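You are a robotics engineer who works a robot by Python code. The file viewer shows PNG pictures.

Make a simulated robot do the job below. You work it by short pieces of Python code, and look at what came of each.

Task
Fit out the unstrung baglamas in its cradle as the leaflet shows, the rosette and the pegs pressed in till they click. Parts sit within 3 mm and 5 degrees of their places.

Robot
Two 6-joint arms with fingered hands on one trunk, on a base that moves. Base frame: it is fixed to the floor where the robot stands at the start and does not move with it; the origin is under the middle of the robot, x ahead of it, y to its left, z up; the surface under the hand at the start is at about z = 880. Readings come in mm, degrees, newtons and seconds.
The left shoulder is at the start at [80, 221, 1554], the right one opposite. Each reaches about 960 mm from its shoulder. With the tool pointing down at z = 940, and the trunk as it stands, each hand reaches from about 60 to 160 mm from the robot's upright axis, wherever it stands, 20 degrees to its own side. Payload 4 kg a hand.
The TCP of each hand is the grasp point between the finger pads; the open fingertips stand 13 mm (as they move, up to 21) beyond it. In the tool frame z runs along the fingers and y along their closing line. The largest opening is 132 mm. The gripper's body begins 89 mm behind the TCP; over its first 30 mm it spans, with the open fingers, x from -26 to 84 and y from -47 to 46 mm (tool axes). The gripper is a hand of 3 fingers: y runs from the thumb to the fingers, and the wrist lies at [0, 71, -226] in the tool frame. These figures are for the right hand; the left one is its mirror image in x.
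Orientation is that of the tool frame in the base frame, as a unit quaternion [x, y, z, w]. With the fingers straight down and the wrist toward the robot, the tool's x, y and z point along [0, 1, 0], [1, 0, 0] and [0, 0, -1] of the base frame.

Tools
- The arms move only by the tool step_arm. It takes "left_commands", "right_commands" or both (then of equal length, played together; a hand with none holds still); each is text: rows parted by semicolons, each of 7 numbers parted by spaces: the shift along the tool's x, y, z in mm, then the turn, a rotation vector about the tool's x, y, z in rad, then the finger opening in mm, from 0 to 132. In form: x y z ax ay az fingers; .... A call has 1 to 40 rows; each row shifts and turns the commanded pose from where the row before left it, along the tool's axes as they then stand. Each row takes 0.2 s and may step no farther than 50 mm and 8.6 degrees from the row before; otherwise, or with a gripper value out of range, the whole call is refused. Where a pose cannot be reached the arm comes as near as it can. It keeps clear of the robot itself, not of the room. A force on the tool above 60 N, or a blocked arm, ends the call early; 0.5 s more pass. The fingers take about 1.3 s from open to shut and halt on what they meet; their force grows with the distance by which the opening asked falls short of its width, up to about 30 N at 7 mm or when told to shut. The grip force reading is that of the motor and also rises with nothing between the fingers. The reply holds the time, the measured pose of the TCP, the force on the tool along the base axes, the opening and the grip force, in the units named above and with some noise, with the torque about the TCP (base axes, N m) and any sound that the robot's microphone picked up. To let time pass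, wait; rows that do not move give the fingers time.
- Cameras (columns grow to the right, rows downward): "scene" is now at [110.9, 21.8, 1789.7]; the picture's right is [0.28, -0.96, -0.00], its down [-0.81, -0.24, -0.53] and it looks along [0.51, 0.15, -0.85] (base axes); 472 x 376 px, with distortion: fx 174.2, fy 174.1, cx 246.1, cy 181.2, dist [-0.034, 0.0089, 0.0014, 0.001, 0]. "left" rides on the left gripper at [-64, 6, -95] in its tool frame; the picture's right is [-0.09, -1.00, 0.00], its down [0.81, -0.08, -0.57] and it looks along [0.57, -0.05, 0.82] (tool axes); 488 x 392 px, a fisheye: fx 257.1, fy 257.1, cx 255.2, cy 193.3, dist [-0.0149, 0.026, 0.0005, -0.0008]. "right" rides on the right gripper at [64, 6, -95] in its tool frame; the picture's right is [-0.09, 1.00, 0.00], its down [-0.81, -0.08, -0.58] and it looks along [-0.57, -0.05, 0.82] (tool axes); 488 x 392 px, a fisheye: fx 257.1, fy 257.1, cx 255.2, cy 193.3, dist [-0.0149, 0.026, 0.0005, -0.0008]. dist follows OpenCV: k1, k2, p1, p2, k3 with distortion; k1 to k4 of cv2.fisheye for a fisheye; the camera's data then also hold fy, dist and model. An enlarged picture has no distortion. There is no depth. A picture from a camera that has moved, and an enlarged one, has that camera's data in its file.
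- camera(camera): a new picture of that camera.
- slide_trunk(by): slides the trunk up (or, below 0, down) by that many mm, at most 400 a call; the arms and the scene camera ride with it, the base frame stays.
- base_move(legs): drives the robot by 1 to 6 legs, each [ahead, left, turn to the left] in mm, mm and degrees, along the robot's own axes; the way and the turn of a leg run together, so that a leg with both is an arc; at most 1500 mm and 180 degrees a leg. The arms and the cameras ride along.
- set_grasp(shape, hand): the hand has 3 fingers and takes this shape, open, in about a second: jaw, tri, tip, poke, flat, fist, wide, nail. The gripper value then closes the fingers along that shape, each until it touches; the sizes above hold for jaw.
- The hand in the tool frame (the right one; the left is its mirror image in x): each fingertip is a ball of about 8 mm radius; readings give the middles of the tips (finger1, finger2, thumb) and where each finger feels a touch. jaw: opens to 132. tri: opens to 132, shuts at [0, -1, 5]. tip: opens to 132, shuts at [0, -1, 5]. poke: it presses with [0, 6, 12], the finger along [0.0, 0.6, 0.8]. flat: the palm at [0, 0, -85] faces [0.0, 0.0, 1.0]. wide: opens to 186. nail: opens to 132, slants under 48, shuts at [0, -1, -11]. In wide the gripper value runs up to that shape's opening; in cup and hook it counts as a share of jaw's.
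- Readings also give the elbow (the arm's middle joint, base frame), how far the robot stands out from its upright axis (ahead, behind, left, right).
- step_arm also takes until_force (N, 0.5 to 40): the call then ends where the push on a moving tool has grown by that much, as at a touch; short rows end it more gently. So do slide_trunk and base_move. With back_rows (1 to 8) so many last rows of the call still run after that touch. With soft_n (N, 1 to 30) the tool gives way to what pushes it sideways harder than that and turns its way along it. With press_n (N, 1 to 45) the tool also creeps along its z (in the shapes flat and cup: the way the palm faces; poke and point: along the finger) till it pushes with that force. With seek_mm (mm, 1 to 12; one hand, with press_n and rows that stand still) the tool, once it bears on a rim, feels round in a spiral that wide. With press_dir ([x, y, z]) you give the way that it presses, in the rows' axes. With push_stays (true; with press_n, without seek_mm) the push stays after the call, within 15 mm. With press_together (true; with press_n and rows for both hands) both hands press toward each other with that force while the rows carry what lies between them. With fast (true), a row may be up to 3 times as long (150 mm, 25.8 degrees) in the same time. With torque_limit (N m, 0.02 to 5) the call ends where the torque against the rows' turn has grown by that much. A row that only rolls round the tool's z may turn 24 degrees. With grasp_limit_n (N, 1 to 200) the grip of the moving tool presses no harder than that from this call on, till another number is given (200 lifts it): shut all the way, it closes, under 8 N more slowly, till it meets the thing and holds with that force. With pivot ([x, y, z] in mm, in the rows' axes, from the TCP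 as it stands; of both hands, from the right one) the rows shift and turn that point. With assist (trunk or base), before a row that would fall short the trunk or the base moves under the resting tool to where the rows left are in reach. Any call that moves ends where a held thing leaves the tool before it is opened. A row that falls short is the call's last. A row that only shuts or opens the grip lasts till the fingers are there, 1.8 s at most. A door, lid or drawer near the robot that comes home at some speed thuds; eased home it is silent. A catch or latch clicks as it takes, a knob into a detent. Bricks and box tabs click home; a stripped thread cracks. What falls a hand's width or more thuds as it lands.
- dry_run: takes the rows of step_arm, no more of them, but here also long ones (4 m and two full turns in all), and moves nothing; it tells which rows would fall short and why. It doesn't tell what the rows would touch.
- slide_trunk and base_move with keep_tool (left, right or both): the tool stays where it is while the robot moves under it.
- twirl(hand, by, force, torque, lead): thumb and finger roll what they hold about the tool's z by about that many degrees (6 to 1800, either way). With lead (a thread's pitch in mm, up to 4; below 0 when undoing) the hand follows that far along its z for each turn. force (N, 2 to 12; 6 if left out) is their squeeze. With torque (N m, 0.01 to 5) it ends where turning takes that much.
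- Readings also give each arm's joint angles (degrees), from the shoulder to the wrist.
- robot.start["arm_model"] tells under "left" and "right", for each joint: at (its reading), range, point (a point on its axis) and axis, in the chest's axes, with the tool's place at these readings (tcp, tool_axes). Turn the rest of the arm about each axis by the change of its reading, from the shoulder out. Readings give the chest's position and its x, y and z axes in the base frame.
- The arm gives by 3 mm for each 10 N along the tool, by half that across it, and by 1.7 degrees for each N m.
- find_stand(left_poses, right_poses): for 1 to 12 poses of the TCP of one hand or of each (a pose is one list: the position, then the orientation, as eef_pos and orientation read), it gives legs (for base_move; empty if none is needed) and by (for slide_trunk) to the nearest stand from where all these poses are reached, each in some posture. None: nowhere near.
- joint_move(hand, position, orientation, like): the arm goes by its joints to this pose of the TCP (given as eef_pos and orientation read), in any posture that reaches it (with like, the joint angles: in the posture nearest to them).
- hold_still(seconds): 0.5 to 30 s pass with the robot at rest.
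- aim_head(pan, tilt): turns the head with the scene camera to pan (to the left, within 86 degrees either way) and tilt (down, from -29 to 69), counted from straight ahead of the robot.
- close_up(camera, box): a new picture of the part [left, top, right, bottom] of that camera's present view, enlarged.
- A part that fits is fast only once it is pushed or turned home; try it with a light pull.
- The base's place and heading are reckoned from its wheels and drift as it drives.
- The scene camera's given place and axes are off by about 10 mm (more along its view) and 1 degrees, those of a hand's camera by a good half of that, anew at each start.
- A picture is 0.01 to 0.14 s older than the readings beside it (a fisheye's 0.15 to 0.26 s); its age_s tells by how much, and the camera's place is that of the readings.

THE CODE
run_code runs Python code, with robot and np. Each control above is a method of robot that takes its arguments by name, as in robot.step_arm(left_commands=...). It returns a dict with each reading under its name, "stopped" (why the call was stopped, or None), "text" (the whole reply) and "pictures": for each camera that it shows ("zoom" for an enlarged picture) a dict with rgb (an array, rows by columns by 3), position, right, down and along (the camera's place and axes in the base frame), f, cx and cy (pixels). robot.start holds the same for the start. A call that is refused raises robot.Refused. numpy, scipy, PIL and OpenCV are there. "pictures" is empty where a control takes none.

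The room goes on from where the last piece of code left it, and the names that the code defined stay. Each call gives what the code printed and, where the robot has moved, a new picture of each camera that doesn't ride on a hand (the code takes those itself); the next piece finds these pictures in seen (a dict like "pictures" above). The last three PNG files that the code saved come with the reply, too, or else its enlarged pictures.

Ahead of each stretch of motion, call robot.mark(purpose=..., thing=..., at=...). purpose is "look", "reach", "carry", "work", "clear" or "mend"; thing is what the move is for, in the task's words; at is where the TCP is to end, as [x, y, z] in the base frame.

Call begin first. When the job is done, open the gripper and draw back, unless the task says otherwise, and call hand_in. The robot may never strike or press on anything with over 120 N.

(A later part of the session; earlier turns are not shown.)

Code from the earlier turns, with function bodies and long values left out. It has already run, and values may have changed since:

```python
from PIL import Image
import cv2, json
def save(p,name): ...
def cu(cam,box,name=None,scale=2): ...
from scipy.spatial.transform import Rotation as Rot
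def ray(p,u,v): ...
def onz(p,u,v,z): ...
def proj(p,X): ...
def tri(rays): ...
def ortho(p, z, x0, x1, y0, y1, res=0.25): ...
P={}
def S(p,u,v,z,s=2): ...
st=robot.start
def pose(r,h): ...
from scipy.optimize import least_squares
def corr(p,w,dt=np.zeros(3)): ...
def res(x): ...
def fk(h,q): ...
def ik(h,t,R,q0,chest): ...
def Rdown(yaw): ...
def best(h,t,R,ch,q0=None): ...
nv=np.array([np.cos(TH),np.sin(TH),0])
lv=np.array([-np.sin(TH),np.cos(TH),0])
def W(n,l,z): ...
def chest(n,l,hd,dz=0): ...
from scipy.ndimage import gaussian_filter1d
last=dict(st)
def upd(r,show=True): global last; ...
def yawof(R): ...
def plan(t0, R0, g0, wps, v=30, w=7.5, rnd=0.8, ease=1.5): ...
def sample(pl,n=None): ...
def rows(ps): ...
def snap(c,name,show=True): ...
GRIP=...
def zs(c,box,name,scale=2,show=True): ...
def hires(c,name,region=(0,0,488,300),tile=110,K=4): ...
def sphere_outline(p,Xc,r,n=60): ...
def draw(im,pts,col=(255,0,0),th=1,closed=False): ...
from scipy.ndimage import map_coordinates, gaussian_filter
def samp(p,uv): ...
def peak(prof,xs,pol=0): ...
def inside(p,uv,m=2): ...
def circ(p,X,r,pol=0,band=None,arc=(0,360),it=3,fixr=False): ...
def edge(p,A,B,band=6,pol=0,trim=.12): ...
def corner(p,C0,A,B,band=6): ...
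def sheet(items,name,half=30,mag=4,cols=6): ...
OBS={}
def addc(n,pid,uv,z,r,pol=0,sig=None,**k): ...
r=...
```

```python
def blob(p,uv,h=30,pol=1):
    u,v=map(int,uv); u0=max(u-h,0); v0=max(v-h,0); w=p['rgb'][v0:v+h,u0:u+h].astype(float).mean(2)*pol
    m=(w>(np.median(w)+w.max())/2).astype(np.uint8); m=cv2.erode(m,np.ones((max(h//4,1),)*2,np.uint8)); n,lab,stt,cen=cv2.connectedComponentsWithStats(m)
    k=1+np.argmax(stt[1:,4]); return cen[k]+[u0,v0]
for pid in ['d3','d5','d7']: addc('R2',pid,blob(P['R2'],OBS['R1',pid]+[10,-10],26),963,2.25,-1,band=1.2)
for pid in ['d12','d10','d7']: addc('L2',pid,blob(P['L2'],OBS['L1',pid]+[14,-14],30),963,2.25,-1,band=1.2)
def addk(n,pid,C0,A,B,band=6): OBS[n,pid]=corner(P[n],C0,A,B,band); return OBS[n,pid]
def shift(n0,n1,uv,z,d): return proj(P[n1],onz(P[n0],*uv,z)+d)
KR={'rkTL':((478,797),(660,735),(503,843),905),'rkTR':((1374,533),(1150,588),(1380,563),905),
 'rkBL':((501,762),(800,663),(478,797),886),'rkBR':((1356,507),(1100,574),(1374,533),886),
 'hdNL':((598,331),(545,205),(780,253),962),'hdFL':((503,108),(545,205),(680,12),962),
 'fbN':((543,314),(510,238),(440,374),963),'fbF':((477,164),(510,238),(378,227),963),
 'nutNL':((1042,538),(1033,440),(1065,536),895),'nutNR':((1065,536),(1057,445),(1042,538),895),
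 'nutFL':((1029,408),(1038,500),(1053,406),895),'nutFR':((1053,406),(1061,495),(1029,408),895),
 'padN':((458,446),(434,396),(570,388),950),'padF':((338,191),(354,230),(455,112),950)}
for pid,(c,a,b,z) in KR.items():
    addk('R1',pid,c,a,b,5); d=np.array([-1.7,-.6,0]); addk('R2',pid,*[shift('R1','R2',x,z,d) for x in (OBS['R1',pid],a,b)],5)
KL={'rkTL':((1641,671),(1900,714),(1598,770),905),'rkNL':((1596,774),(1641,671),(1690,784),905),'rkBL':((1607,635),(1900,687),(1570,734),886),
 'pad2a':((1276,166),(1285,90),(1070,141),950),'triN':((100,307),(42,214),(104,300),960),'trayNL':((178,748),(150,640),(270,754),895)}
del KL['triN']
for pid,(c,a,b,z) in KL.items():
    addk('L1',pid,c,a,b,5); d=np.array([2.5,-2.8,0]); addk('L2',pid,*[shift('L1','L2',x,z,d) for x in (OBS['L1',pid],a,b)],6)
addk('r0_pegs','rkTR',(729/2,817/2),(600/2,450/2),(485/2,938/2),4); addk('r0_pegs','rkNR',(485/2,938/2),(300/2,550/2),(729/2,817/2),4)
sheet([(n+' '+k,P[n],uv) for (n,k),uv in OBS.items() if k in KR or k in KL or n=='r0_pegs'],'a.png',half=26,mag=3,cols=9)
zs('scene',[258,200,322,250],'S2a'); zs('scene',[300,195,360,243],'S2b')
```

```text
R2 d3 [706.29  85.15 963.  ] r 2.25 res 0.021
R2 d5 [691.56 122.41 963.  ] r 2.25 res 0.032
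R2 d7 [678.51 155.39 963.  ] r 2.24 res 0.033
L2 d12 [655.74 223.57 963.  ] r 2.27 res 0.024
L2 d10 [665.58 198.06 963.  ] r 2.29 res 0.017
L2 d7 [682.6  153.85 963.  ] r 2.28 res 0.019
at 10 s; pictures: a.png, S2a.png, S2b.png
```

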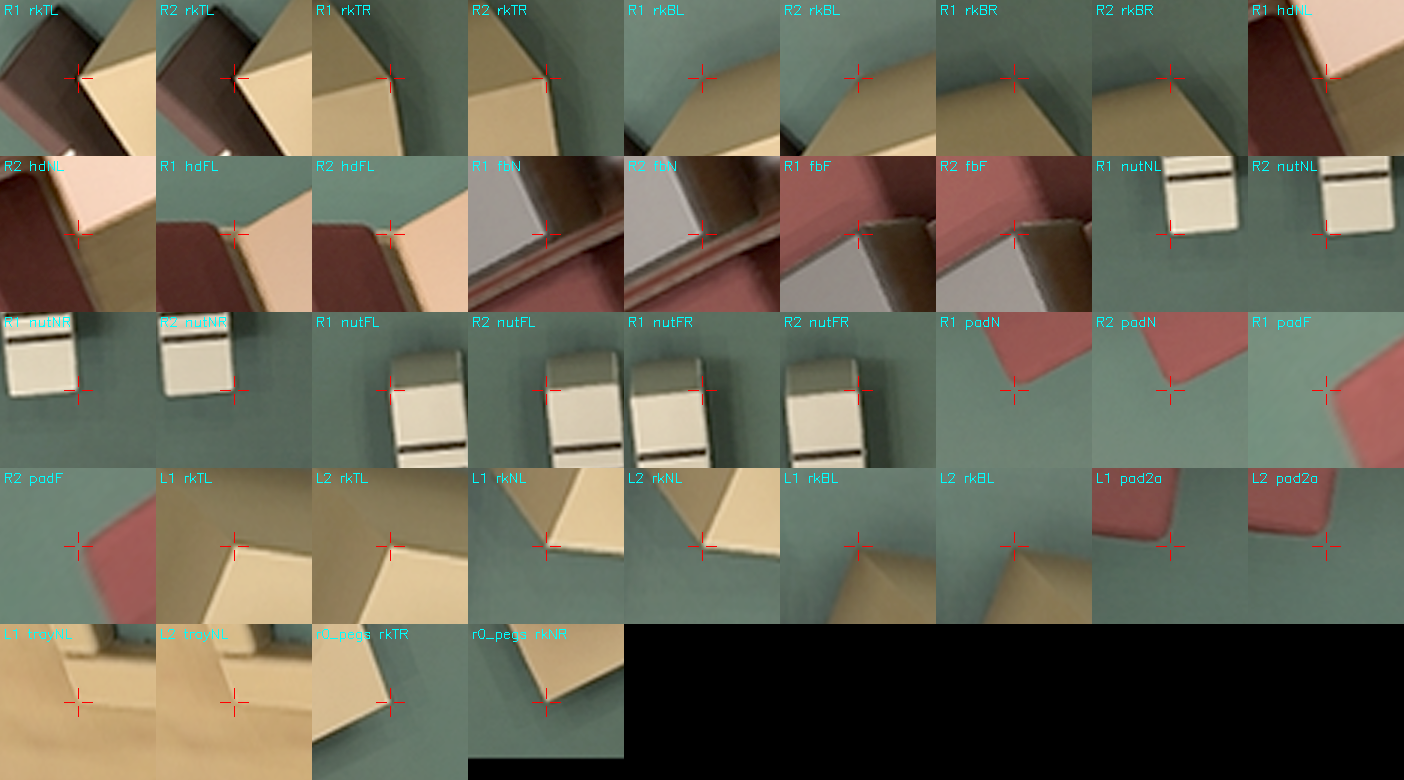

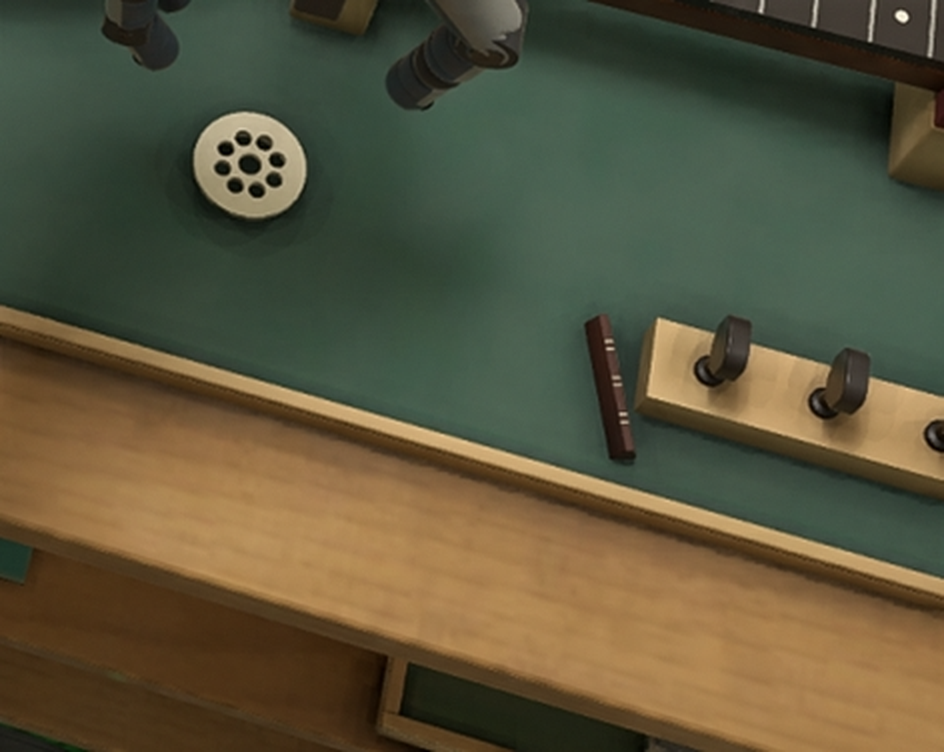

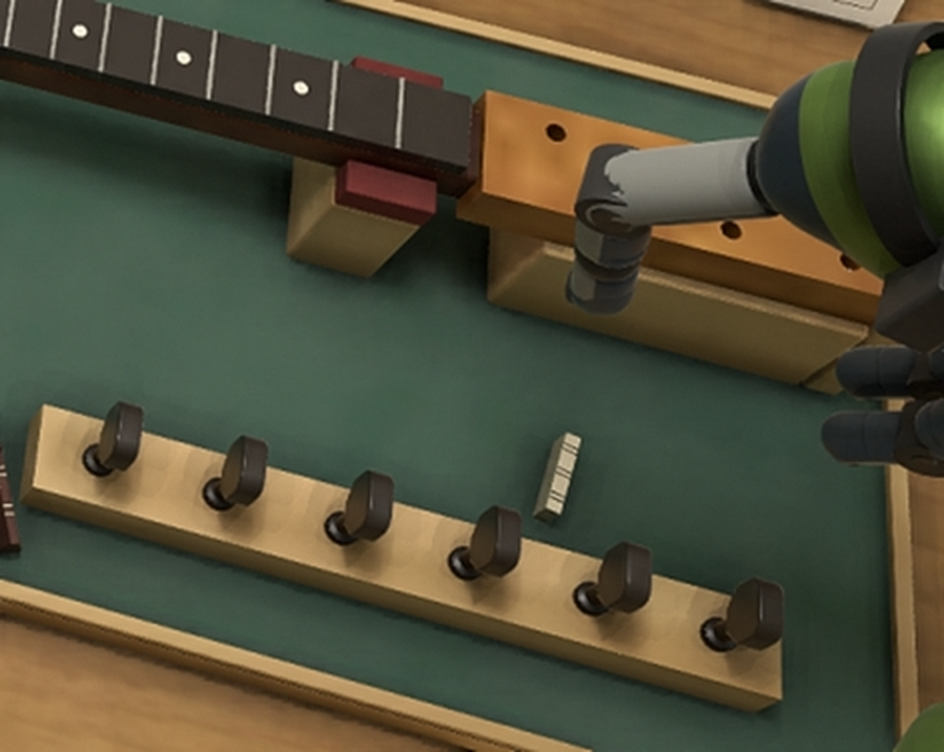

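```python
def tipfit(p,uv,rpx,a0,a1):
    c=np.array(uv,float); r=rpx; band=rpx*.25
    for k in range(3):
        th=np.radians(np.linspace(a0,a1,40)); e=np.stack([np.cos(th),-np.sin(th)],1); rs=r+np.linspace(-band,band,41)
        rr,w=peak(samp(p,c+e[:,None]*rs[None,:,None]),rs); pts=c+e*rr[:,None]
        s=least_squares(lambda x:np.r_[np.hypot(*(pts-x[:2]).T)-x[2],(x[2]-rpx)*1.0],[*c,r],loss='soft_l1',f_scale=2); c=s.x[:2]; r=s.x[2]; band*=.7
    return c,r
TIPS=[]
for n,h,w,lst in [('L2','left',69.1,[((618,610),65,-50,120),((637,776),60,-50,110),((1345,756),62,45,215)]),
                  ('R2','right',60,[((1385,632),65,65,225),((1372,803),60,70,235),((735,770),64,-30,135)])]:
    sx=-1 if h=='left' else 1; nom=[(12*sx,w/2+8,5),(-12*sx,w/2+8,5),(0,-w/2-9,4)]; im=P[n]['rgb'].copy()
    for X,(uv,r,a0,a1) in zip(nom,lst):
        c,rr=tipfit(P[n],uv,r,a0,a1); TIPS.append((n,h,np.array(X),c)); print(n,c,rr); cv2.circle(im,tuple(np.round(c).astype(int)),int(rr),(255,0,0),1)
    Image.fromarray(im[450:1000,450:1600]).save(n+'.png')
def hp(uv): return (np.array(uv,float)+.5)/2-.5
for n,lst in {'S2a':[('d3',(902,16))],'S2b':[('d7',(80,31)),('d5',(184,58)),('d3',(301,88))],'s_mid':[('d12',(440,127)),('d10',(508,122)),('d7',(626,113)),('d5',(717,106)),('d3',(819,99))]}.items():
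    for pid,uv in lst: addc(n,pid,hp(uv),963,2.3,-1,band=1.6)
for n,lst in {'S2b':[('h1',(555,132)),('h4',(731,229))],'s_head':[('h1',(336,186)),('h3',(477,175)),('h5',(618,164)),('h2',(422,242)),('h4',(565,231))]}.items():
    for pid,uv in lst: addc(n,pid,hp(uv),963,3.5,1,band=2)
addc('S2a','ros',hp((250,164)),894,22,-1,band=3); addc('s_mid','ros',hp((301,435)),894,22,-1,band=3)
for n,pid,c,a,b in [('S2b','rkTL',(44,405),(90,416),(33,485)),('S2b','rkNL',(32,490),(44,405),(300,565)),('S2b','rkNR',(781,698),(781,645),(500,620)),
   ('S2b','hdFL',(488,91),(482,185),(600,120)),('S2b','hdNL',(481,190),(488,95),(570,214)),('S2a','rkTL',(658,319),(705,331),(648,395)),('S2a','rkNL',(647,398),(658,319),(900,467)),
   ('s_rack','rkTL',(151,328),(200,324),(159,400)),('s_rack','rkNL',(160,407),(151,328),(500,380)),('s_rack','rkNR',(861,350),(843,275),(500,380)),
   ('s_head','hdFL',(245,163),(262,280),(500,144)),('s_head','hdNL',(263,286),(245,165),(600,261)),('s_head','hdFR',(742,127),(500,144),(760,180))]:
    addk(n,pid,hp(c),hp(a),hp(b),3)
for k in [k for k in OBS if k[1] in('trayNL','pad2a','padN','padF')]: del OBS[k]
sheet([(n+' '+k,P[n],uv) for (n,k),uv in OBS.items() if n[0] in 'sS'],'a.png',half=13,mag=6,cols=9)
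```

```text
L2 [616.6 612.5] 66.87104977656355
L2 [632.8  781.23] 64.64280457634021
L2 [1353.8   763.02] 74.93385860134974
R2 [1388.34  638.46] 67.9546751020149
R2 [1377.05  806.77] 67.21897053359777
R2 [726.99 778.75] 76.16034773841301
S2a d3 [696.08  87.1  963.  ] r 2.17 res 0.117
S2b d7 [668.94 156.64 963.  ] r 1.98 res 0.125
S2b d5 [681.75 123.87 963.  ] r 2.12 res 0.122
S2b d3 [696.04  87.24 963.  ] r 2.18 res 0.12
s_mid d12 [645.63 227.03 963.  ] r 2.07 res 0.063
s_mid d10 [655.35 202.49 963.  ] r 1.97 res 0.149
s_mid d7 [671.8  159.84 963.  ] r 2.06 res 0.159
s_mid d5 [684.27 126.94 963.  ] r 2.08 res 0.08
s_mid d3 [698.69  90.44 963.  ] r 2.08 res 0.16
S2b h1 [733.49  12.3  963.  ] r 3.16 res 0.08
S2b h4 [735.42 -47.42 963.  ] r 3.01 res 0.112
s_head h1 [735.69  15.04 963.  ] r 3.15 res 0.094
s_head h3 [749.19 -19.81 963.  ] r 3.17 res 0.08
s_head h5 [762.69 -54.72 963.  ] r 3.17 res 0.076
s_head h2 [724.1   -9.51 963.  ] r 3.15 res 0.088
s_head h4 [737.62 -44.41 963.  ] r 3.16 res 0.08
S2a ros [534.48 247.9  894.  ] r 21.07 res 0.095
s_mid ros [537.36 252.23 894.  ] r 21.08 res 0.081
at 10 s; pictures: L2.png, R2.png, a.png
```

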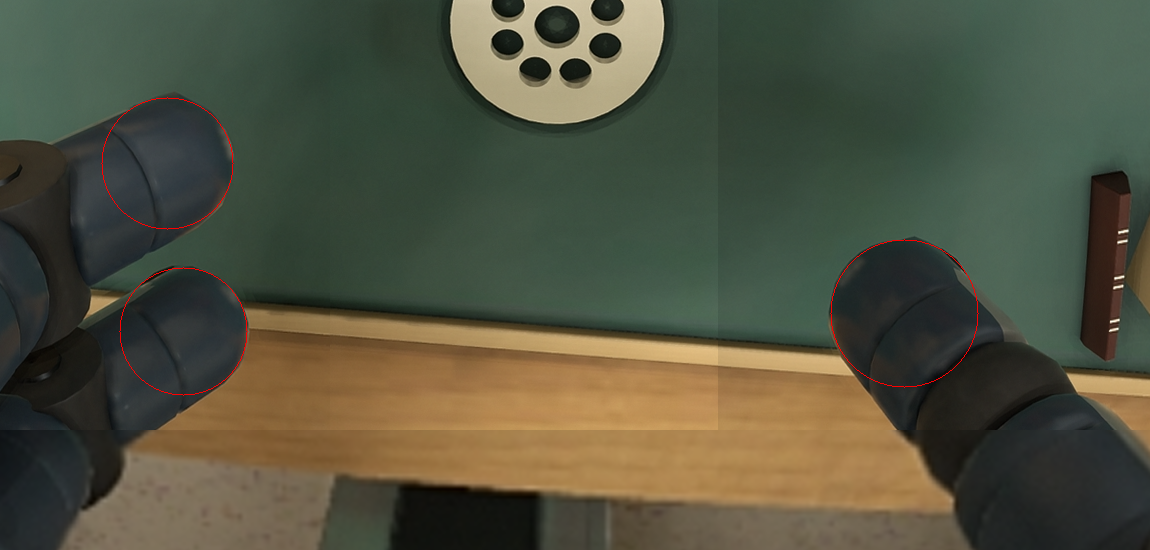

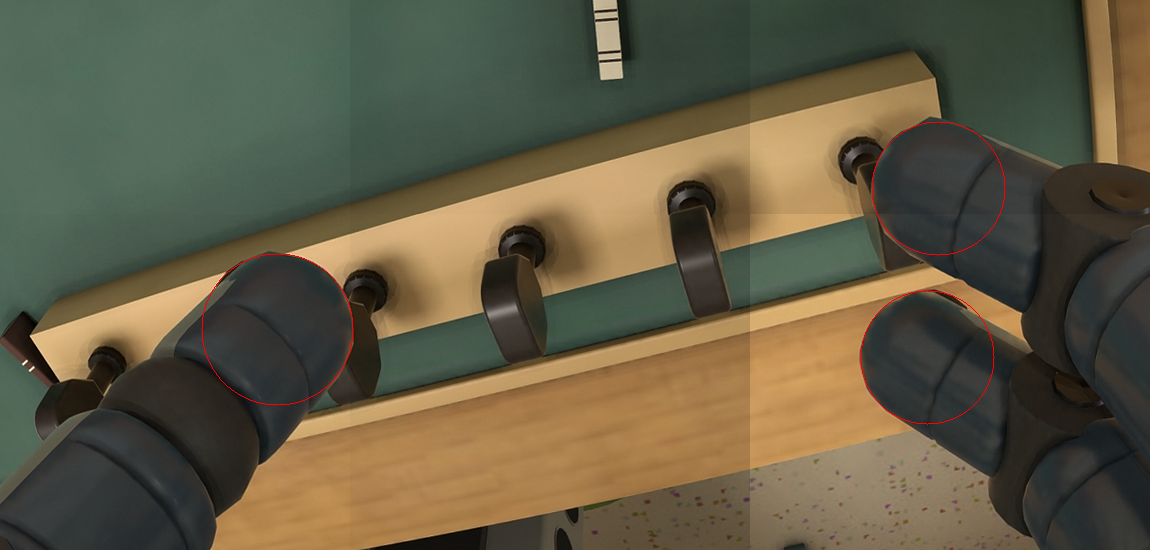

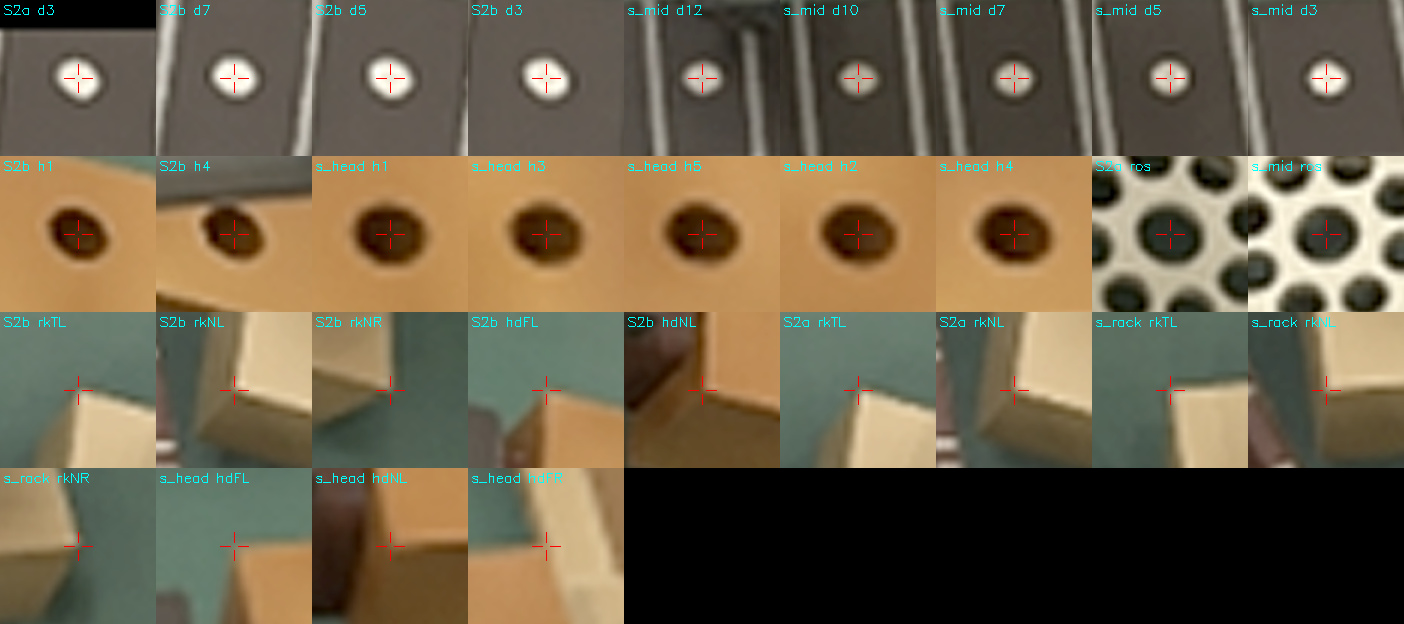

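```python
def axes(p): 
    M=np.stack([p['right'],p['down'],p['along']],1); U,_,V=np.linalg.svd(M); return U@V
def mk(a,r):
    a=np.array(a)/np.linalg.norm(a); r=np.array(r)-a*(a@np.array(r)); r/=np.linalg.norm(r); return np.stack([r,np.cross(a,r),a],1)
NOM={'right':(np.array([64.,6,-95]),mk([-0.573,-0.0528,0.818],[-0.092,0.9958,0])),'left':(np.array([-64.,6,-95]),mk([0.573,-0.0528,0.818],[-0.092,-0.9958,0]))}
for n in ['l0']: P[n]['tcp']=pose(st,'left')
for n in ['r0','r0_pegs']: P[n]['tcp']=pose(st,'right')
STOP={'l0':'l0','r0':'r0','r0_pegs':'r0','L1':'l1','R1':'r1','L2':'l2','R2':'r2','s_mid':'s0','s_head':'s0','s_rack':'s0','s_body':'s0','S2a':'s2','S2b':'s2','S2':'s2',
      'r1_ros':'r1','l1_ros':'l1','r1_slot':'r1','r1_nut':'r1','l1_bridge':'l1'}
OLD={'l0','r0','l1','r1','s0'}
CAM={'l':'left','r':'right','s':'scene'}
GROUPS=[['d3','d5','d7','d10','d12','fbN','fbF'],['h1','h2','h3','h4','h5','h6','hdFL','hdNL','hdFR'],['rkTL','rkTR','rkNL','rkNR'],['rkBL','rkBR'],['nutNL','nutNR','nutFL','nutFR']]
def rv(w): return Rot.from_rotvec(w).as_matrix()
def toolpose(p,h,src):
    R=axes(p)@NOM[h][1].T
    return (p['position']-R@NOM[h][0],R) if src=='cam' else (p['tcp'][0],R)
SOL={}
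def campose(n,M,D,O,src):
    p=P[n]; k=STOP[n]; h=CAM[k[0]]; m=M[h]; d=D.get(k,np.zeros(6))
    if h=='scene':
        R0=axes(p); t=p['position']+R0@m[:3]+d[:3]; R=rv(d[3:])@R0@rv(m[3:])
    else:
        t0,R0=toolpose(p,h,src); t0=t0+d[:3]; R0=rv(d[3:])@R0; t=t0+R0@(NOM[h][0]+m[:3]); R=R0@NOM[h][1]@rv(m[3:])
    if k in OLD: Q=rv([0,0,O[2]]); c=np.array([620,80,0]); t=c+Q@(t-c)+[O[0],O[1],0]; R=Q@R
    return t,R
def localdir(n,uv): p=P[n]; return axes(p).T@ray(p,*uv)[1]
def BA(src='eef',st_=0.9,sr=0.15,show=True,extra=None):
    pids=sorted({k for _,k in OBS}); stops=sorted({STOP[n] for n,_ in OBS}); names=sorted({n for n,_ in OBS})
    byn={n:[(pids.index(k),localdir(n,uv)) for (m,k),uv in OBS.items() if m==n] for n in names}
    byn={n:(np.array([a for a,_ in v]),np.array([b for _,b in v])) for n,v in byn.items()}
    X0=[]
    for k in pids:
        if k in SOL.get('X',{}): X0.append(SOL['X'][k]); continue
        n=[m for m,j in OBS if j==k]; n.sort(key=lambda m:STOP[m][0]=='s'); z=ZG.get(k,963 if k[0] in 'dhf' else 900); X0.append(onz(P[n[0]],*OBS[n[0],k],z))
    X0=np.array(X0); tips=[(h,X,localdir(n,uv)) for n,h,X,uv in TIPS]
    def un(x):
        M={'left':x[0:6],'right':x[6:12],'scene':x[12:18]}; O=x[18:21]; D={k:x[21+6*i:27+6*i] for i,k in enumerate(stops)}; X=x[21+6*len(stops):].reshape(-1,3); return M,O,D,X
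    def f(x,lab=False):
        M,O,D,X=un(x); r=[]; L={}
        for n,(ix,dd) in byn.items():
            t,R=campose(n,M,D,O,src); v=(X[ix]-t)@R; ds=np.linalg.norm(v,axis=1,keepdims=True); e=np.cross(v/ds,dd); sg=np.hypot(0.35/P[n]['f'],0.08/ds)
            r.append((e/sg).ravel()); L[n]={pids[i]:round(float(a),2) for i,a in zip(ix,np.linalg.norm(e,axis=1)*ds[:,0])}
        for h,Xt,dd in tips:
            v=(Xt-NOM[h][0]-M[h][:3])@(NOM[h][1]@rv(M[h][3:])); e=np.cross(v,dd); r.append(e/0.45); L.setdefault('tips'+h,[]).append(round(float(np.linalg.norm(e)),2))
        for h in M: s=1. if h=='scene' else .5; r+= [M[h][:3]/(8*s),M[h][3:]/np.radians(.8*s)]
        r.append(O/[2,2,.004])
        for k,d in D.items(): r+=[d[:3]/st_,d[3:]/np.radians(sr)]
        for g in GROUPS:
            z=X[[pids.index(k) for k in g if k in pids],2]
            if len(z)>1: r.append((z-z.mean())/0.15)
        r.append(((X-X0)/100).ravel())
        if extra: r.append(np.asarray(extra({k:X[i] for i,k in enumerate(pids)},M,D)))
        return L if lab else np.concatenate(r)
    x0=np.r_[[*SOL['M']['left'],*SOL['M']['right'],*SOL['M']['scene'],*SOL['O']] if SOL else np.zeros(21),np.concatenate([SOL.get('D',{}).get(k,np.zeros(6)) for k in stops]),X0.ravel()]
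    s=least_squares(f,x0,x_scale='jac',loss='soft_l1',f_scale=2,max_nfev=40); M,O,D,X=un(s.x)
    sd=np.sqrt(np.diag(np.linalg.inv(s.jac.T@s.jac))); SOL.update(M=M,O=O,D=D,X={k:X[i] for i,k in enumerate(pids)},src=src,sd=un(sd),res=f(s.x,True),pids=pids)
    print('cost',round(s.cost,1),'O',O)
    for h in M: print(h,M[h][:3],np.degrees(M[h][3:]),'sd',SOL['sd'][0][h][:3],np.degrees(SOL['sd'][0][h][3:]))
    if show:
        for k,d in D.items(): print(' ',k,d[:3],np.degrees(d[3:]))
def cp(n):
    t,R=campose(n,SOL['M'],SOL['D'],SOL['O'],SOL['src']); q=dict(P[n]); q.update(position=t,right=R[:,0],down=R[:,1],along=R[:,2]); return q
ZG={}
BA('cam'); BA('eef')
for k,X in SOL['X'].items(): print(k,X,'nl',round(X@nv,1),round(X@lv,1))
print(SOL['res'])
```

```text
cost 19.4 O [-0.53 -1.44 -0.  ]
left [ 0.88 -3.57  1.66] [-0.07  0.39 -0.26] sd [0.59 0.53 0.6 ] [0.23 0.19 0.14]
right [ 0.85 -3.19  1.95] [ 0.22 -0.46 -0.45] sd [0.63 0.47 0.64] [0.23 0.16 0.14]
scene [ 6.15 -5.52 -3.34] [ 0.14 -0.05 -0.43] sd [3.22 3.97 2.5 ] [0.25 0.21 0.16]
  l0 [-0.67 -0.94  0.34] [-0.03  0.03 -0.  ]
  l1 [ 1.72 -0.31 -1.17] [-0.01  0.01  0.02]
  l2 [-0.46  1.24  0.03] [0.02 0.02 0.03]
  r0 [-0.48  0.39 -0.15] [0.01 0.02 0.03]
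  r1 [-0.41  0.46  0.58] [-0.    0.02  0.02]
  r2 [ 0.63 -0.66  0.15] [ 0.07 -0.04  0.  ]
  s0 [ 0.14  0.05 -0.15] [-0.01 -0.03  0.04]
  s2 [-0.05 -0.13  0.22] [-0.    0.03 -0.03]
cost 15.3 O [-0.11 -1.89 -0.  ]
left [ 0.97 -3.89  1.46] [-0.04  0.25 -0.07] sd [0.59 0.53 0.59] [0.23 0.18 0.14]
right [ 0.68 -2.89  2.24] [ 0.26 -0.62 -0.27] sd [0.63 0.46 0.63] [0.23 0.16 0.14]
scene [ 4.95 -5.18 -6.55] [ 0.17  0.05 -0.21] sd [3.18 3.96 2.43] [0.25 0.21 0.15]
  l0 [-0.54 -1.05  0.19] [-0.03  0.02 -0.01]
  l1 [ 0.66  0.03 -0.76] [-0.02  0.02 -0.01]
  l2 [-0.61  0.26  0.59] [0.01 0.01 0.  ]
  r0 [-0.34  0.24 -0.21] [0.   0.02 0.02]
  r1 [ 0.27  0.26 -0.22] [-0.    0.02  0.  ]
  r2 [0.52 0.14 0.29] [ 0.07 -0.05 -0.01]
  s0 [-0.05  0.03 -0.05] [-0.02  0.01  0.03]
  s2 [ 0.1  -0.05  0.15] [ 0.02 -0.   -0.02]
d10 [664.99 197.7  965.18] nl 691.2 -59.8
d12 [655.34 222.4  965.19] nl 691.2 -33.3
d3 [709.12  84.7  965.2 ] nl 690.8 -181.1
d5 [694.64 121.73 965.19] nl 690.9 -141.3
d7 [681.73 154.82 965.14] nl 691.0 -105.8
fbF [742.04  37.26 965.18] nl 704.1 -237.3
fbN [717.1   27.31 965.18] nl 677.2 -237.4
h1 [749.56   8.68 961.76] nl 700.6 -266.6
h2 [737.83 -16.29 961.73] nl 680.5 -285.6
h3 [763.4  -26.71 961.72] nl 700.5 -304.6
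h4 [751.81 -51.88 961.7 ] nl 680.5 -323.8
h5 [777.23 -62.12 961.72] nl 700.4 -342.7
h6 [765.59 -87.32 961.72] nl 680.3 -361.8
hdFL [750.34  34.05 961.75] nl 710.6 -243.3
hdFR [799.67 -91.82 961.72] nl 710.4 -378.5
hdNL [713.27  19.5  961.67] nl 670.8 -243.3
nutFL [686.83 -48.88 904.53] nl 621.1 -297.2
nutFR [687.72 -53.8  904.53] nl 620.1 -302.1
nutNL [657.56 -53.68 904.53] nl 592.1 -290.9
nutNR [658.39 -58.62 904.53] nl 591.1 -295.8
rkBL [580.55  97.23 891.91] nl 575.8 -122.3
rkBR [ 667.95 -126.55  891.91] nl 575.1 -362.6
rkNL [552.54  86.39 909.87] nl 545.8 -122.1
rkNR [ 640.17 -137.49  909.9 ] nl 545.2 -362.5
rkTL [580.53  97.37 909.89] nl 575.8 -122.2
rkTR [ 668.04 -126.53  909.9 ] nl 575.2 -362.6
ros [542.87 245.97 901.84] nl 595.2 29.9
{'L1': {'d12': 0.01, 'd10': 0.0, 'd7': 0.01, 'ros': 0.02, 'rkTL': 0.02, 'rkNL': 0.02, 'rkBL': 0.03}, 'L2': {'d12': 0.01, 'd10': 0.01, 'd7': 0.02, 'ros': 0.01, 'rkTL': 0.03, 'rkNL': 0.01, 'rkBL': 0.02}, 'R1': {'d3': 0.01, 'd5': 0.02, 'd7': 0.01, 'h1': 0.02, 'h2': 0.0, 'h4': 0.01, 'h6': 0.0, 'ros': 0.02, 'rkTL': 0.04, 'rkTR': 0.03, 'rkBL': 0.04, 'rkBR': 0.01, 'hdNL': 0.01, 'hdFL': 0.01, 'fbN': 0.01, 'fbF': 0.0, 'nutNL': 0.01, 'nutNR': 0.01, 'nutFL': 0.0, 'nutFR': 0.0}, 'R2': {'d3': 0.01, 'd5': 0.01, 'd7': 0.03, 'h1': 0.01, 'h2': 0.0, 'h4': 0.01, 'h6': 0.0, 'ros': 0.04, 'rkTL': 0.02, 'rkTR': 0.0, 'rkBL': 0.06, 'rkBR': 0.01, 'hdNL': 0.01, 'hdFL': 0.01, 'fbN': 0.01, 'fbF': 0.0, 'nutNL': 0.01, 'nutNR': 0.01, 'nutFL': 0.0, 'nutFR': 0.0}, 'S2a': {'d3': 0.08, 'ros': 0.14, 'rkTL': 0.04, 'rkNL': 0.15}, 'S2b': {'d7': 0.17, 'd5': 0.08, 'd3': 0.06, 'h1': 0.14, 'h4': 0.16, 'rkTL': 0.3, 'rkNL': 0.2, 'rkNR': 0.16, 'hdFL': 0.1, 'hdNL': 0.02}, 'l0': {'d10': 0.04, 'd7': 0.09}, 'r0_pegs': {'rkTR': 0.03, 'rkNR': 0.02}, 's_head': {'h1': 0.06, 'h3': 0.0, 'h5':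 0.0, 'h2': 0.01, 'h4': 0.2, 'hdFL': 0.06, 'hdNL': 0.12, 'hdFR': 0.0}, 's_mid': {'d12': 0.11, 'd10': 0.13, 'd7': 0.18, 'd5': 0.15, 'd3': 0.13, 'ros': 0.11}, 's_rack': {'rkTL': 0.11, 'rkNL': 0.08, 'rkNR': 0.2}, 'tipsleft': [0.25, 0.73, 0.43], 'tipsright': [0.41, 0.75, 0.4]}
at 10 s; pictures: none, as the robot has not moved
```

```python
def ring(c,r,z=None,n=90):
    th=np.linspace(0,2*np.pi,n); c=np.array(c,float); 
    if z is not None: c[2]=z
    return c+r*np.stack([np.cos(th),np.sin(th),0*th],1)
def up(p,K=2):
    q=dict(p); q.pop('_f',None); q['rgb']=cv2.resize(p['rgb'],None,fx=K,fy=K,interpolation=cv2.INTER_CUBIC); q['f']=p['f']*K
    if 'fy' in p: q['fy']=p['fy']*K
    q['cx']=(p['cx']+.5)*K-.5; q['cy']=(p['cy']+.5)*K-.5; return q
def gam(im,g=.6): return (255*(im/255.)**g).astype(np.uint8)
Xr=SOL['X']['ros']; p=cp('L2'); c,r,e=circ(p,Xr,21.5,-1,band=1); print(c,r,e)
angs=[]
for k in range(8):
    a=np.radians(21.5+18+45*k); cc,rr,e=circ(cp('l1_ros'),Xr+10.7*np.array([np.cos(a),np.sin(a),0]),3.2,1,band=1.6); d=cc-Xr; angs.append(np.degrees(np.arctan2(d[1],d[0]))%45); print(d,np.hypot(*d[:2]),rr,e)
print(angs)
q=up(cp('r1_ros')); im=gam(q['rgb'])
for rr,z,col in [(21.5,901.84,(255,0,0)),(21.5,898.84,(255,0,0)),(17,891.9,(0,255,255))]: draw(im,proj(q,ring(Xr,rr,z)),col)
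Image.fromarray(im[250:700,250:850]).resize((1200,900)).save('a.png')
p=cp('L1')
for z in [958,960,962]:
    pts=np.array([onz(p,*uv,z) for uv in [(181,5),(190,55),(215,88),(262,106),(310,93),(350,55),(372,5)]])
    s=least_squares(lambda c:np.hypot(*(pts[:,:2]-c[:2]).T)-c[2],[*pts[:,:2].mean(0),18]); X,rr,e=circ(p,[*s.x[:2],z],s.x[2],1,band=1); print(z,X,rr,e,X@nv,X@lv)
```

```text
[542.87 245.97 901.84] 21.040397789574055 0.028347015818853905
[7.56 7.83 0.  ] 10.884633208638483 2.917477113346886 0.085626504587484
[ 0.06 10.62  0.  ] 10.621780672851987 2.8669571262777986 0.0825551041522381
[-7.21  7.29  0.  ] 10.256332250848093 2.811979670695256 0.0991966093754244
[-10.57  -0.44   0.  ] 10.57609616981287 3.2806087602186187 0.016009806921385872
[-7.2  -7.77  0.  ] 10.594059792307368 3.2760696739248574 0.01769444560856681
[  0.35 -10.56   0.  ] 10.56913193361519 3.2772188794409214 0.013967512044431807
[ 8.11 -6.91  0.  ] 10.656010854768642 2.875489488221054 0.08877776262620185
[10.9   0.56  0.  ] 10.910450412112265 2.9118504459246006 0.07981100678085906
[np.float64(1.0265876661746276), np.float64(44.68504010251523), np.float64(44.70314712246889), np.float64(2.3659159226886572), np.float64(2.1702422689894263), np.float64(1.9125328202347305), np.float64(4.551570403421536), np.float64(2.9595524432238385)]
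958 [593.55 383.24 958.  ] 18.561430049751948 0.020240507293603827 692.7111813584303 139.03660965913974
960 [593.72 381.63 960.  ] 18.289488962739473 0.019847490606728968 692.2709011007607 137.4764820830746
962 [593.88 380.02 962.  ] 18.017669090826377 0.019214440081576356 691.8307377166375 135.91633087465996
at 10 s; pictures: a.png
```

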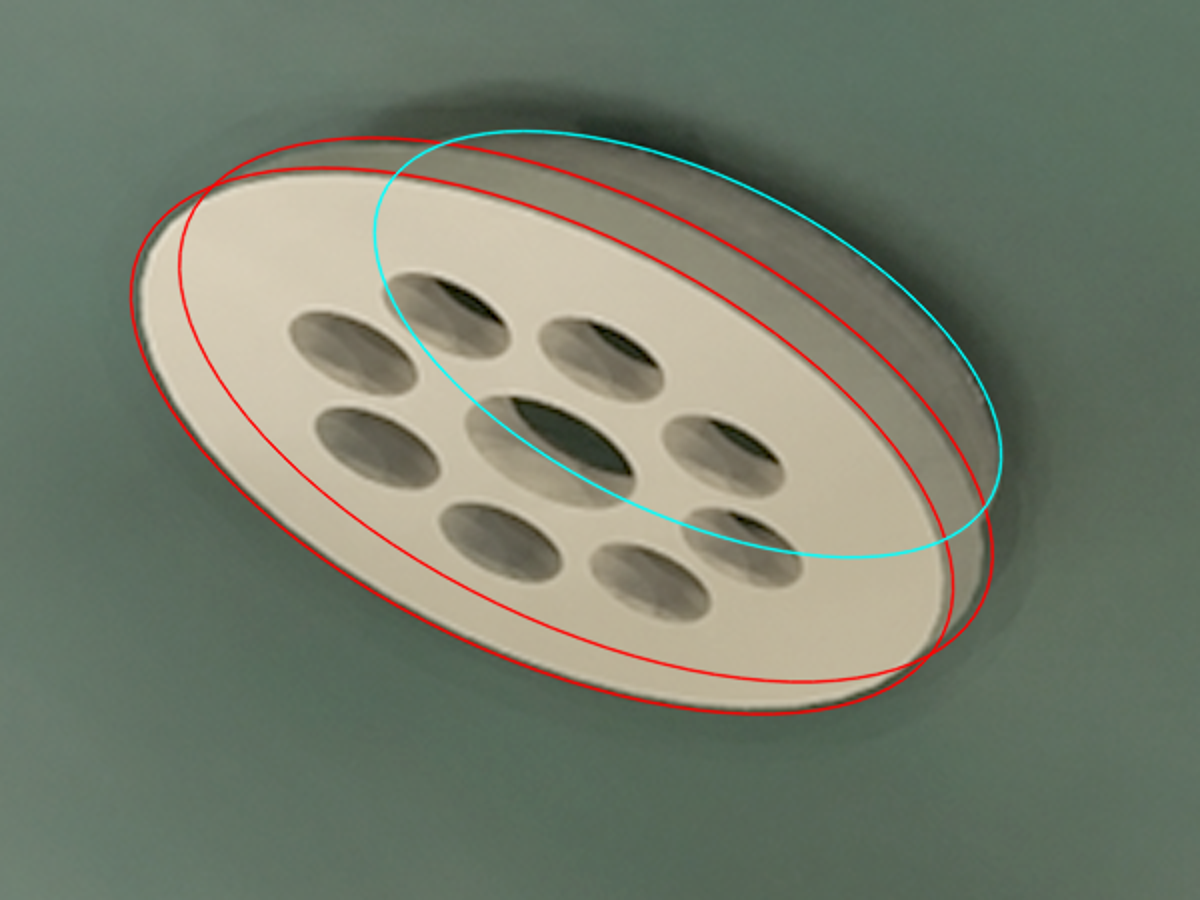

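```python
ADJ={'left':SOL['D']['l2'].copy(),'right':SOL['D']['r2'].copy()}
def now(h):
    p=robot.camera(camera=h)['pictures'][h]; R=axes(p)@NOM[h][1].T; d=ADJ[h]
    return np.array(last[h+'_eef_pos'])+d[:3], rv(d[3:])@R
def brief(r,hs):
    print('t',r['time_s'],'stopped:',r['stopped'])
    for h in hs: print(h,r[h+'_eef_pos'],'F',r[h+'_ft_force'],'T',r[h+'_ft_torque'],'w',r[h+'_gripper_width'],'grip',r[h+'_grip_force'],'q',r[h+'_joint angles'])
    std=('time_s','eef_pos','orientation','ft_force','ft_torque','gripper_width','grip_force','shape','joint angles','elbow','trunk travel','robot x','stands out','chest','head pan','joints allow','fingertips')
    for l in r['text'].split('\n'):
        if not any(s in l.split(':')[0] for s in std): print('  |',l)
def mkrows(h,wps,n=None,**k):
    t,R=now(h); return sample(plan(t,R,GRIP[h],wps,**k),n)
def run(h,ps,check=True,**kw):
    cmd={h+'_commands':rows(ps) if not isinstance(ps,str) else ps}
    if check:
        tx=robot.dry_run(**cmd)['text']
        if 'fall short' in tx: print('NOT MOVED',tx); return None
    r=upd(robot.step_arm(**cmd,**kw),False); GRIP[h]=float(cmd[h+'_commands'].split()[-1]); brief(r,[h]); return r
def go(h,wps,v=30,w=7.5,rnd=.8,**kw): return run(h,mkrows(h,wps,v=v,w=w,rnd=rnd),**kw)
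def stop(h,name,region=None):
    q=hires(h,name,region or (60,20,450,260),tile=130); STOP[name]=name.lower(); return q
tgt=np.array([542.87,245.97,908.0])
robot.mark(purpose='reach',thing='rosette',at=tgt.tolist())
go('left',[(tgt+[0,0,22],Rdown(111.5),58),(tgt,Rdown(111.5),54,10)])
stop('left','L3',(0,0,488,280)); Image.fromarray(P['L3']['rgb'][:1120]).save('a.png')
```

```text
t 12.5 stopped: None
left [541.9, 245.6, 907.6] F [-0.8, 0.3, 0.3] T [0.0, 0.01, -0.01] w 54.8 grip 0.0 q [-22.8, 14.7, 0.0, 70.7, 38.6, -72.3, 104.6]
L3 took 12.7
at 13 s; pictures: scene, a.png
```

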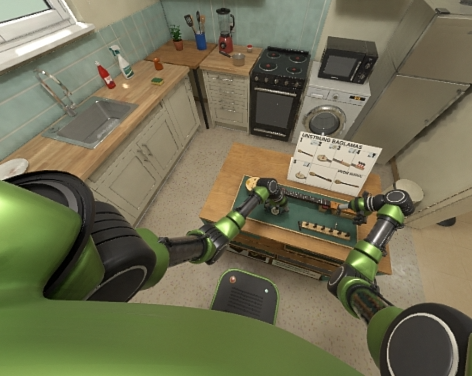

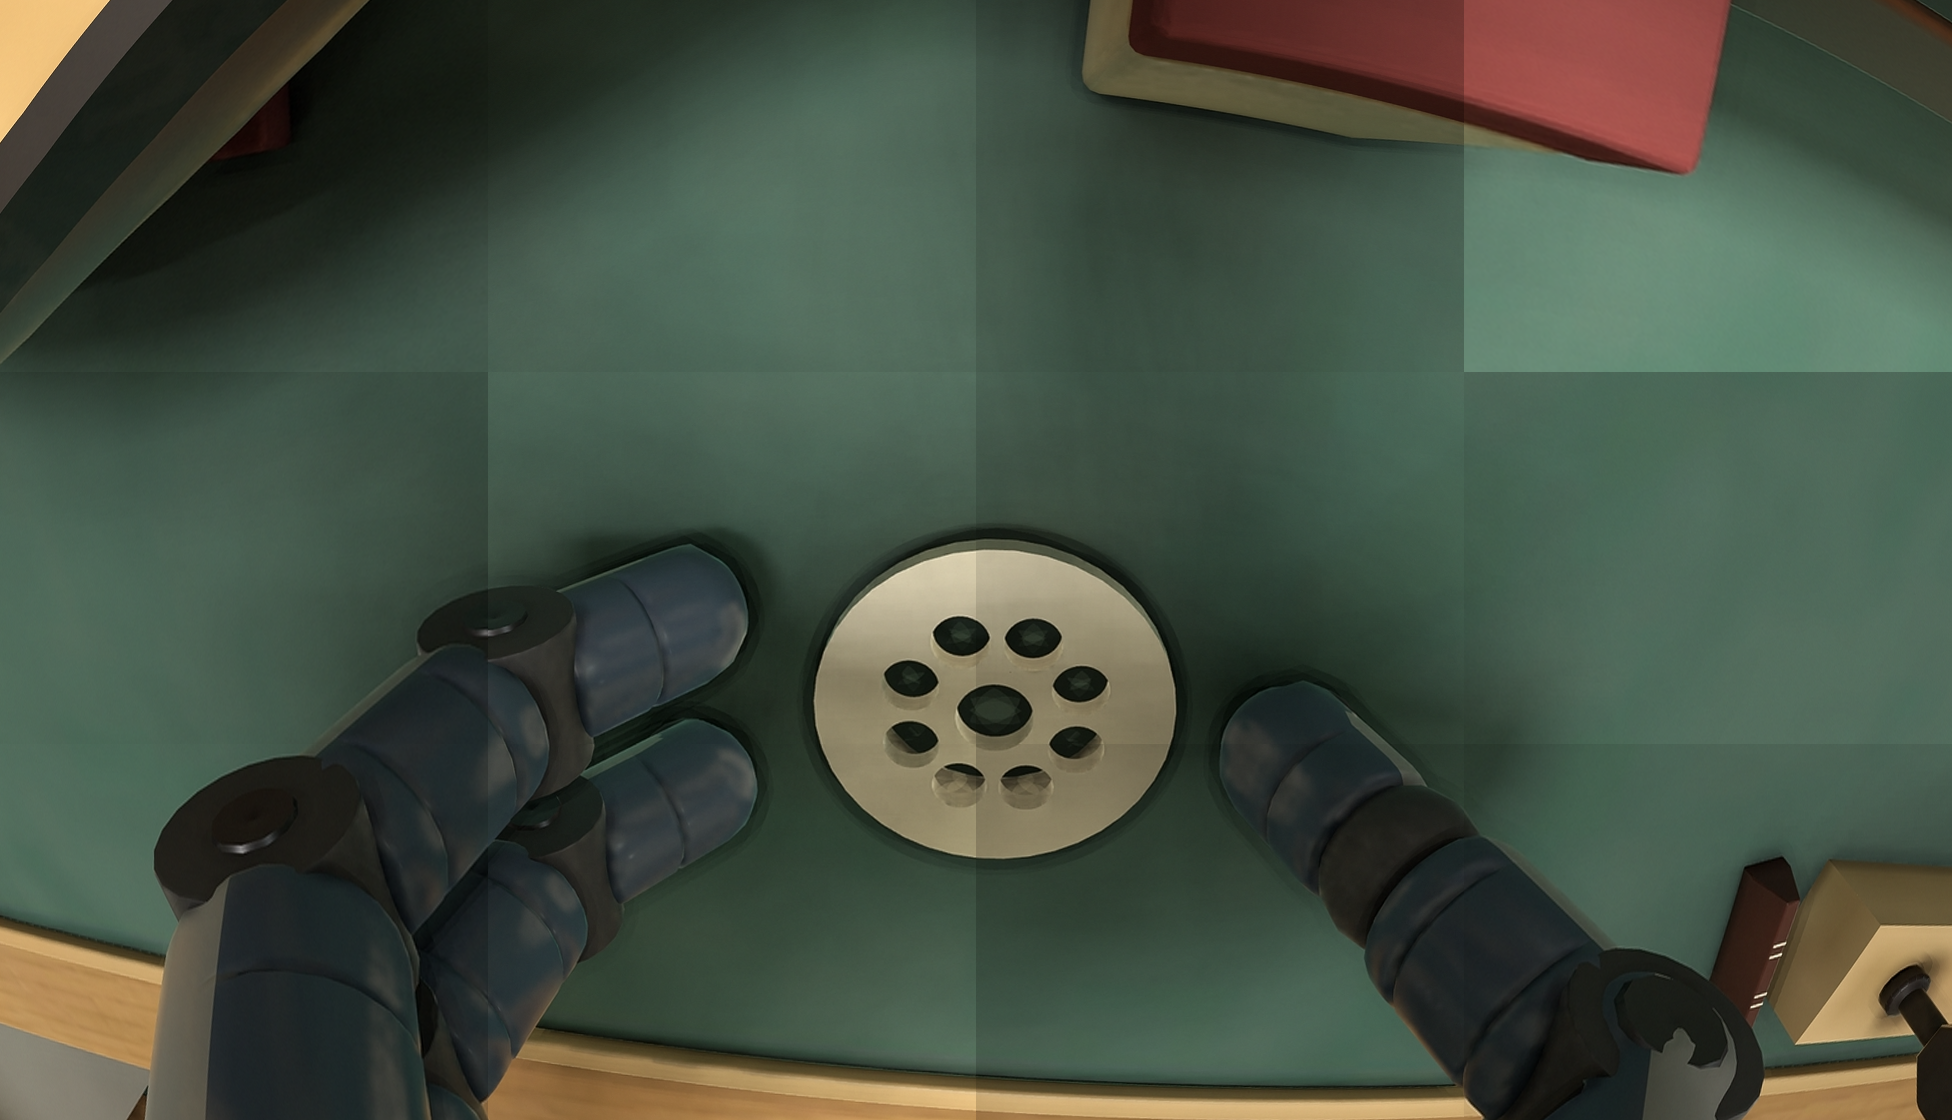

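```python
def intool(n):
    # picture with its camera placed in the tool frame
    h=CAM[STOP[n][0]]; m=SOL['M'][h]; R=NOM[h][1]@rv(m[3:]); q=dict(P[n]); q.update(position=NOM[h][0]+m[:3],right=R[:,0],down=R[:,1],along=R[:,2]); return q
def toolof(n):
    h=CAM[STOP[n][0]]; m=SOL['M'][h]; t,R=campose(n,SOL['M'],SOL['D'],SOL['O'],SOL['src']); Rt=R@(NOM[h][1]@rv(m[3:])).T; return t-Rt@(NOM[h][0]+m[:3]),Rt
def disc(p,X,r,pol,band=1.5):
    X,rr,e=circ(p,X,r,pol,band=band); o=p['position']; X=o+(X-o)*r/rr; X,rr,e=circ(p,X,r,pol,band=.6); return o+(X-o)*r/rr,e
p=cp('L3'); X,e=disc(p,onz(p,995,710,901.84),21.04,-1); print(X,e); t,R=toolof('L3'); print('tool',t,R.T@(X-t))
OBS['L3','ros']=proj(p,X)
addk('L3','rkTL',(1880,925),(1945,925),(1800,1038),5); addk('L3','rkNL',(1796,1043),(1880,925),(1900,1042),5); addk('L3','rkBL',(1832,860),(1945,867),(1775,990),5)
for n in ['L1','L2']: print(n,circ(cp(n),Xr,21,-1,band=1))
BA(); t,R=toolof('L3'); print(t,R.T@(SOL['X']['ros']-t),SOL['res']['L3'],SOL['X']['ros'],circ(cp('L3'),SOL['X']['ros'],21,-1,band=1),circ(cp('L2'),SOL['X']['ros'],21,-1,band=1))
```

```text
[542.34 244.78 900.51] 0.02292317624954876
tool [541.9 245.6 907.6] [-0.13 -0.92  7.09]
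L1 (array([542.86, 245.98, 901.84]), np.float64(21.04592816021468), 0.022037162957504464)
L2 (array([542.87, 245.97, 901.84]), np.float64(21.040397766464938), 0.02834685938818815)
cost 17.2 O [-0.17 -2.15 -0.  ]
left [ 0.95 -3.73  1.39] [-0.05  0.31 -0.04] sd [0.56 0.51 0.58] [0.21 0.18 0.13]
right [ 0.66 -2.91  2.33] [ 0.25 -0.6  -0.27] sd [0.61 0.46 0.62] [0.22 0.15 0.14]
scene [ 5.09 -5.24 -6.4 ] [ 0.15  0.05 -0.23] sd [3.14 3.94 2.35] [0.24 0.2  0.15]
  l0 [-0.53 -1.05  0.08] [-0.03  0.02 -0.  ]
  l1 [ 0.57 -0.05 -1.04] [ 0.01  0.05 -0.01]
  l2 [-0.8  -0.09  0.31] [0.04 0.04 0.02]
  l3 [0.13 0.67 0.71] [-0.09 -0.07 -0.02]
  r0 [-0.36  0.24 -0.25] [0.   0.02 0.02]
  r1 [ 0.33  0.29 -0.25] [-0.01  0.02 -0.  ]
  r2 [ 0.54 -0.08  0.25] [ 0.07 -0.05 -0.01]
  s0 [-0.04  0.05 -0.03] [-0.02 -0.    0.03]
  s2 [ 0.11 -0.07  0.12] [ 0.01  0.   -0.02]
[542.03 246.27 908.31] [-0.39 -0.87  6.65] {'ros': 0.02, 'rkTL': 0.03, 'rkNL': 0.03, 'rkBL': 0.08} [542.7  245.6  901.66] (array([542.72, 245.56, 901.66]), np.float64(20.96056426200881), 0.024213880186703562) (array([542.71, 245.61, 901.66]), np.float64(21.03875158345105), 0.027119114031625813)
at 13 s; pictures: none, as the robot has not moved
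```

```python
ADJ['left']=SOL['D']['l3'].copy()
r=run('left','-0.3 -1.5 0.7 0 0 0 46; 0 0 0 0 0 0 30; 0 0 0 0 0 0 30',grasp_limit_n=10)
print(r['left_fingertips'])
zs('left',[180,115,330,240],'l4'); STOP['l4']='l4'
```

```text
t 15.1 stopped: None
left [542.4, 246.1, 909.2] F [0.2, -0.4, 1.6] T [-0.02, -0.01, -0.01] w 36.2 grip 9.5 q [-22.8, 14.9, 0.0, 70.3, 38.7, -72.1, 104.4]
  | left_mean force: [0.21, -0.25, 0.98]
  | left_touch: [[-9.0, 19.6, 6.1], [9.5, 19.8, 5.6], [0.0, -19.8, 6.5]]
  | right_mean force: [0.13, 0.07, 0.04]
[[-11.6, 24.3, 4.6], [11.9, 25.7, 5.2], [0.3, -24.3, 4.2]]
at 15 s; pictures: scene, l4.png
```

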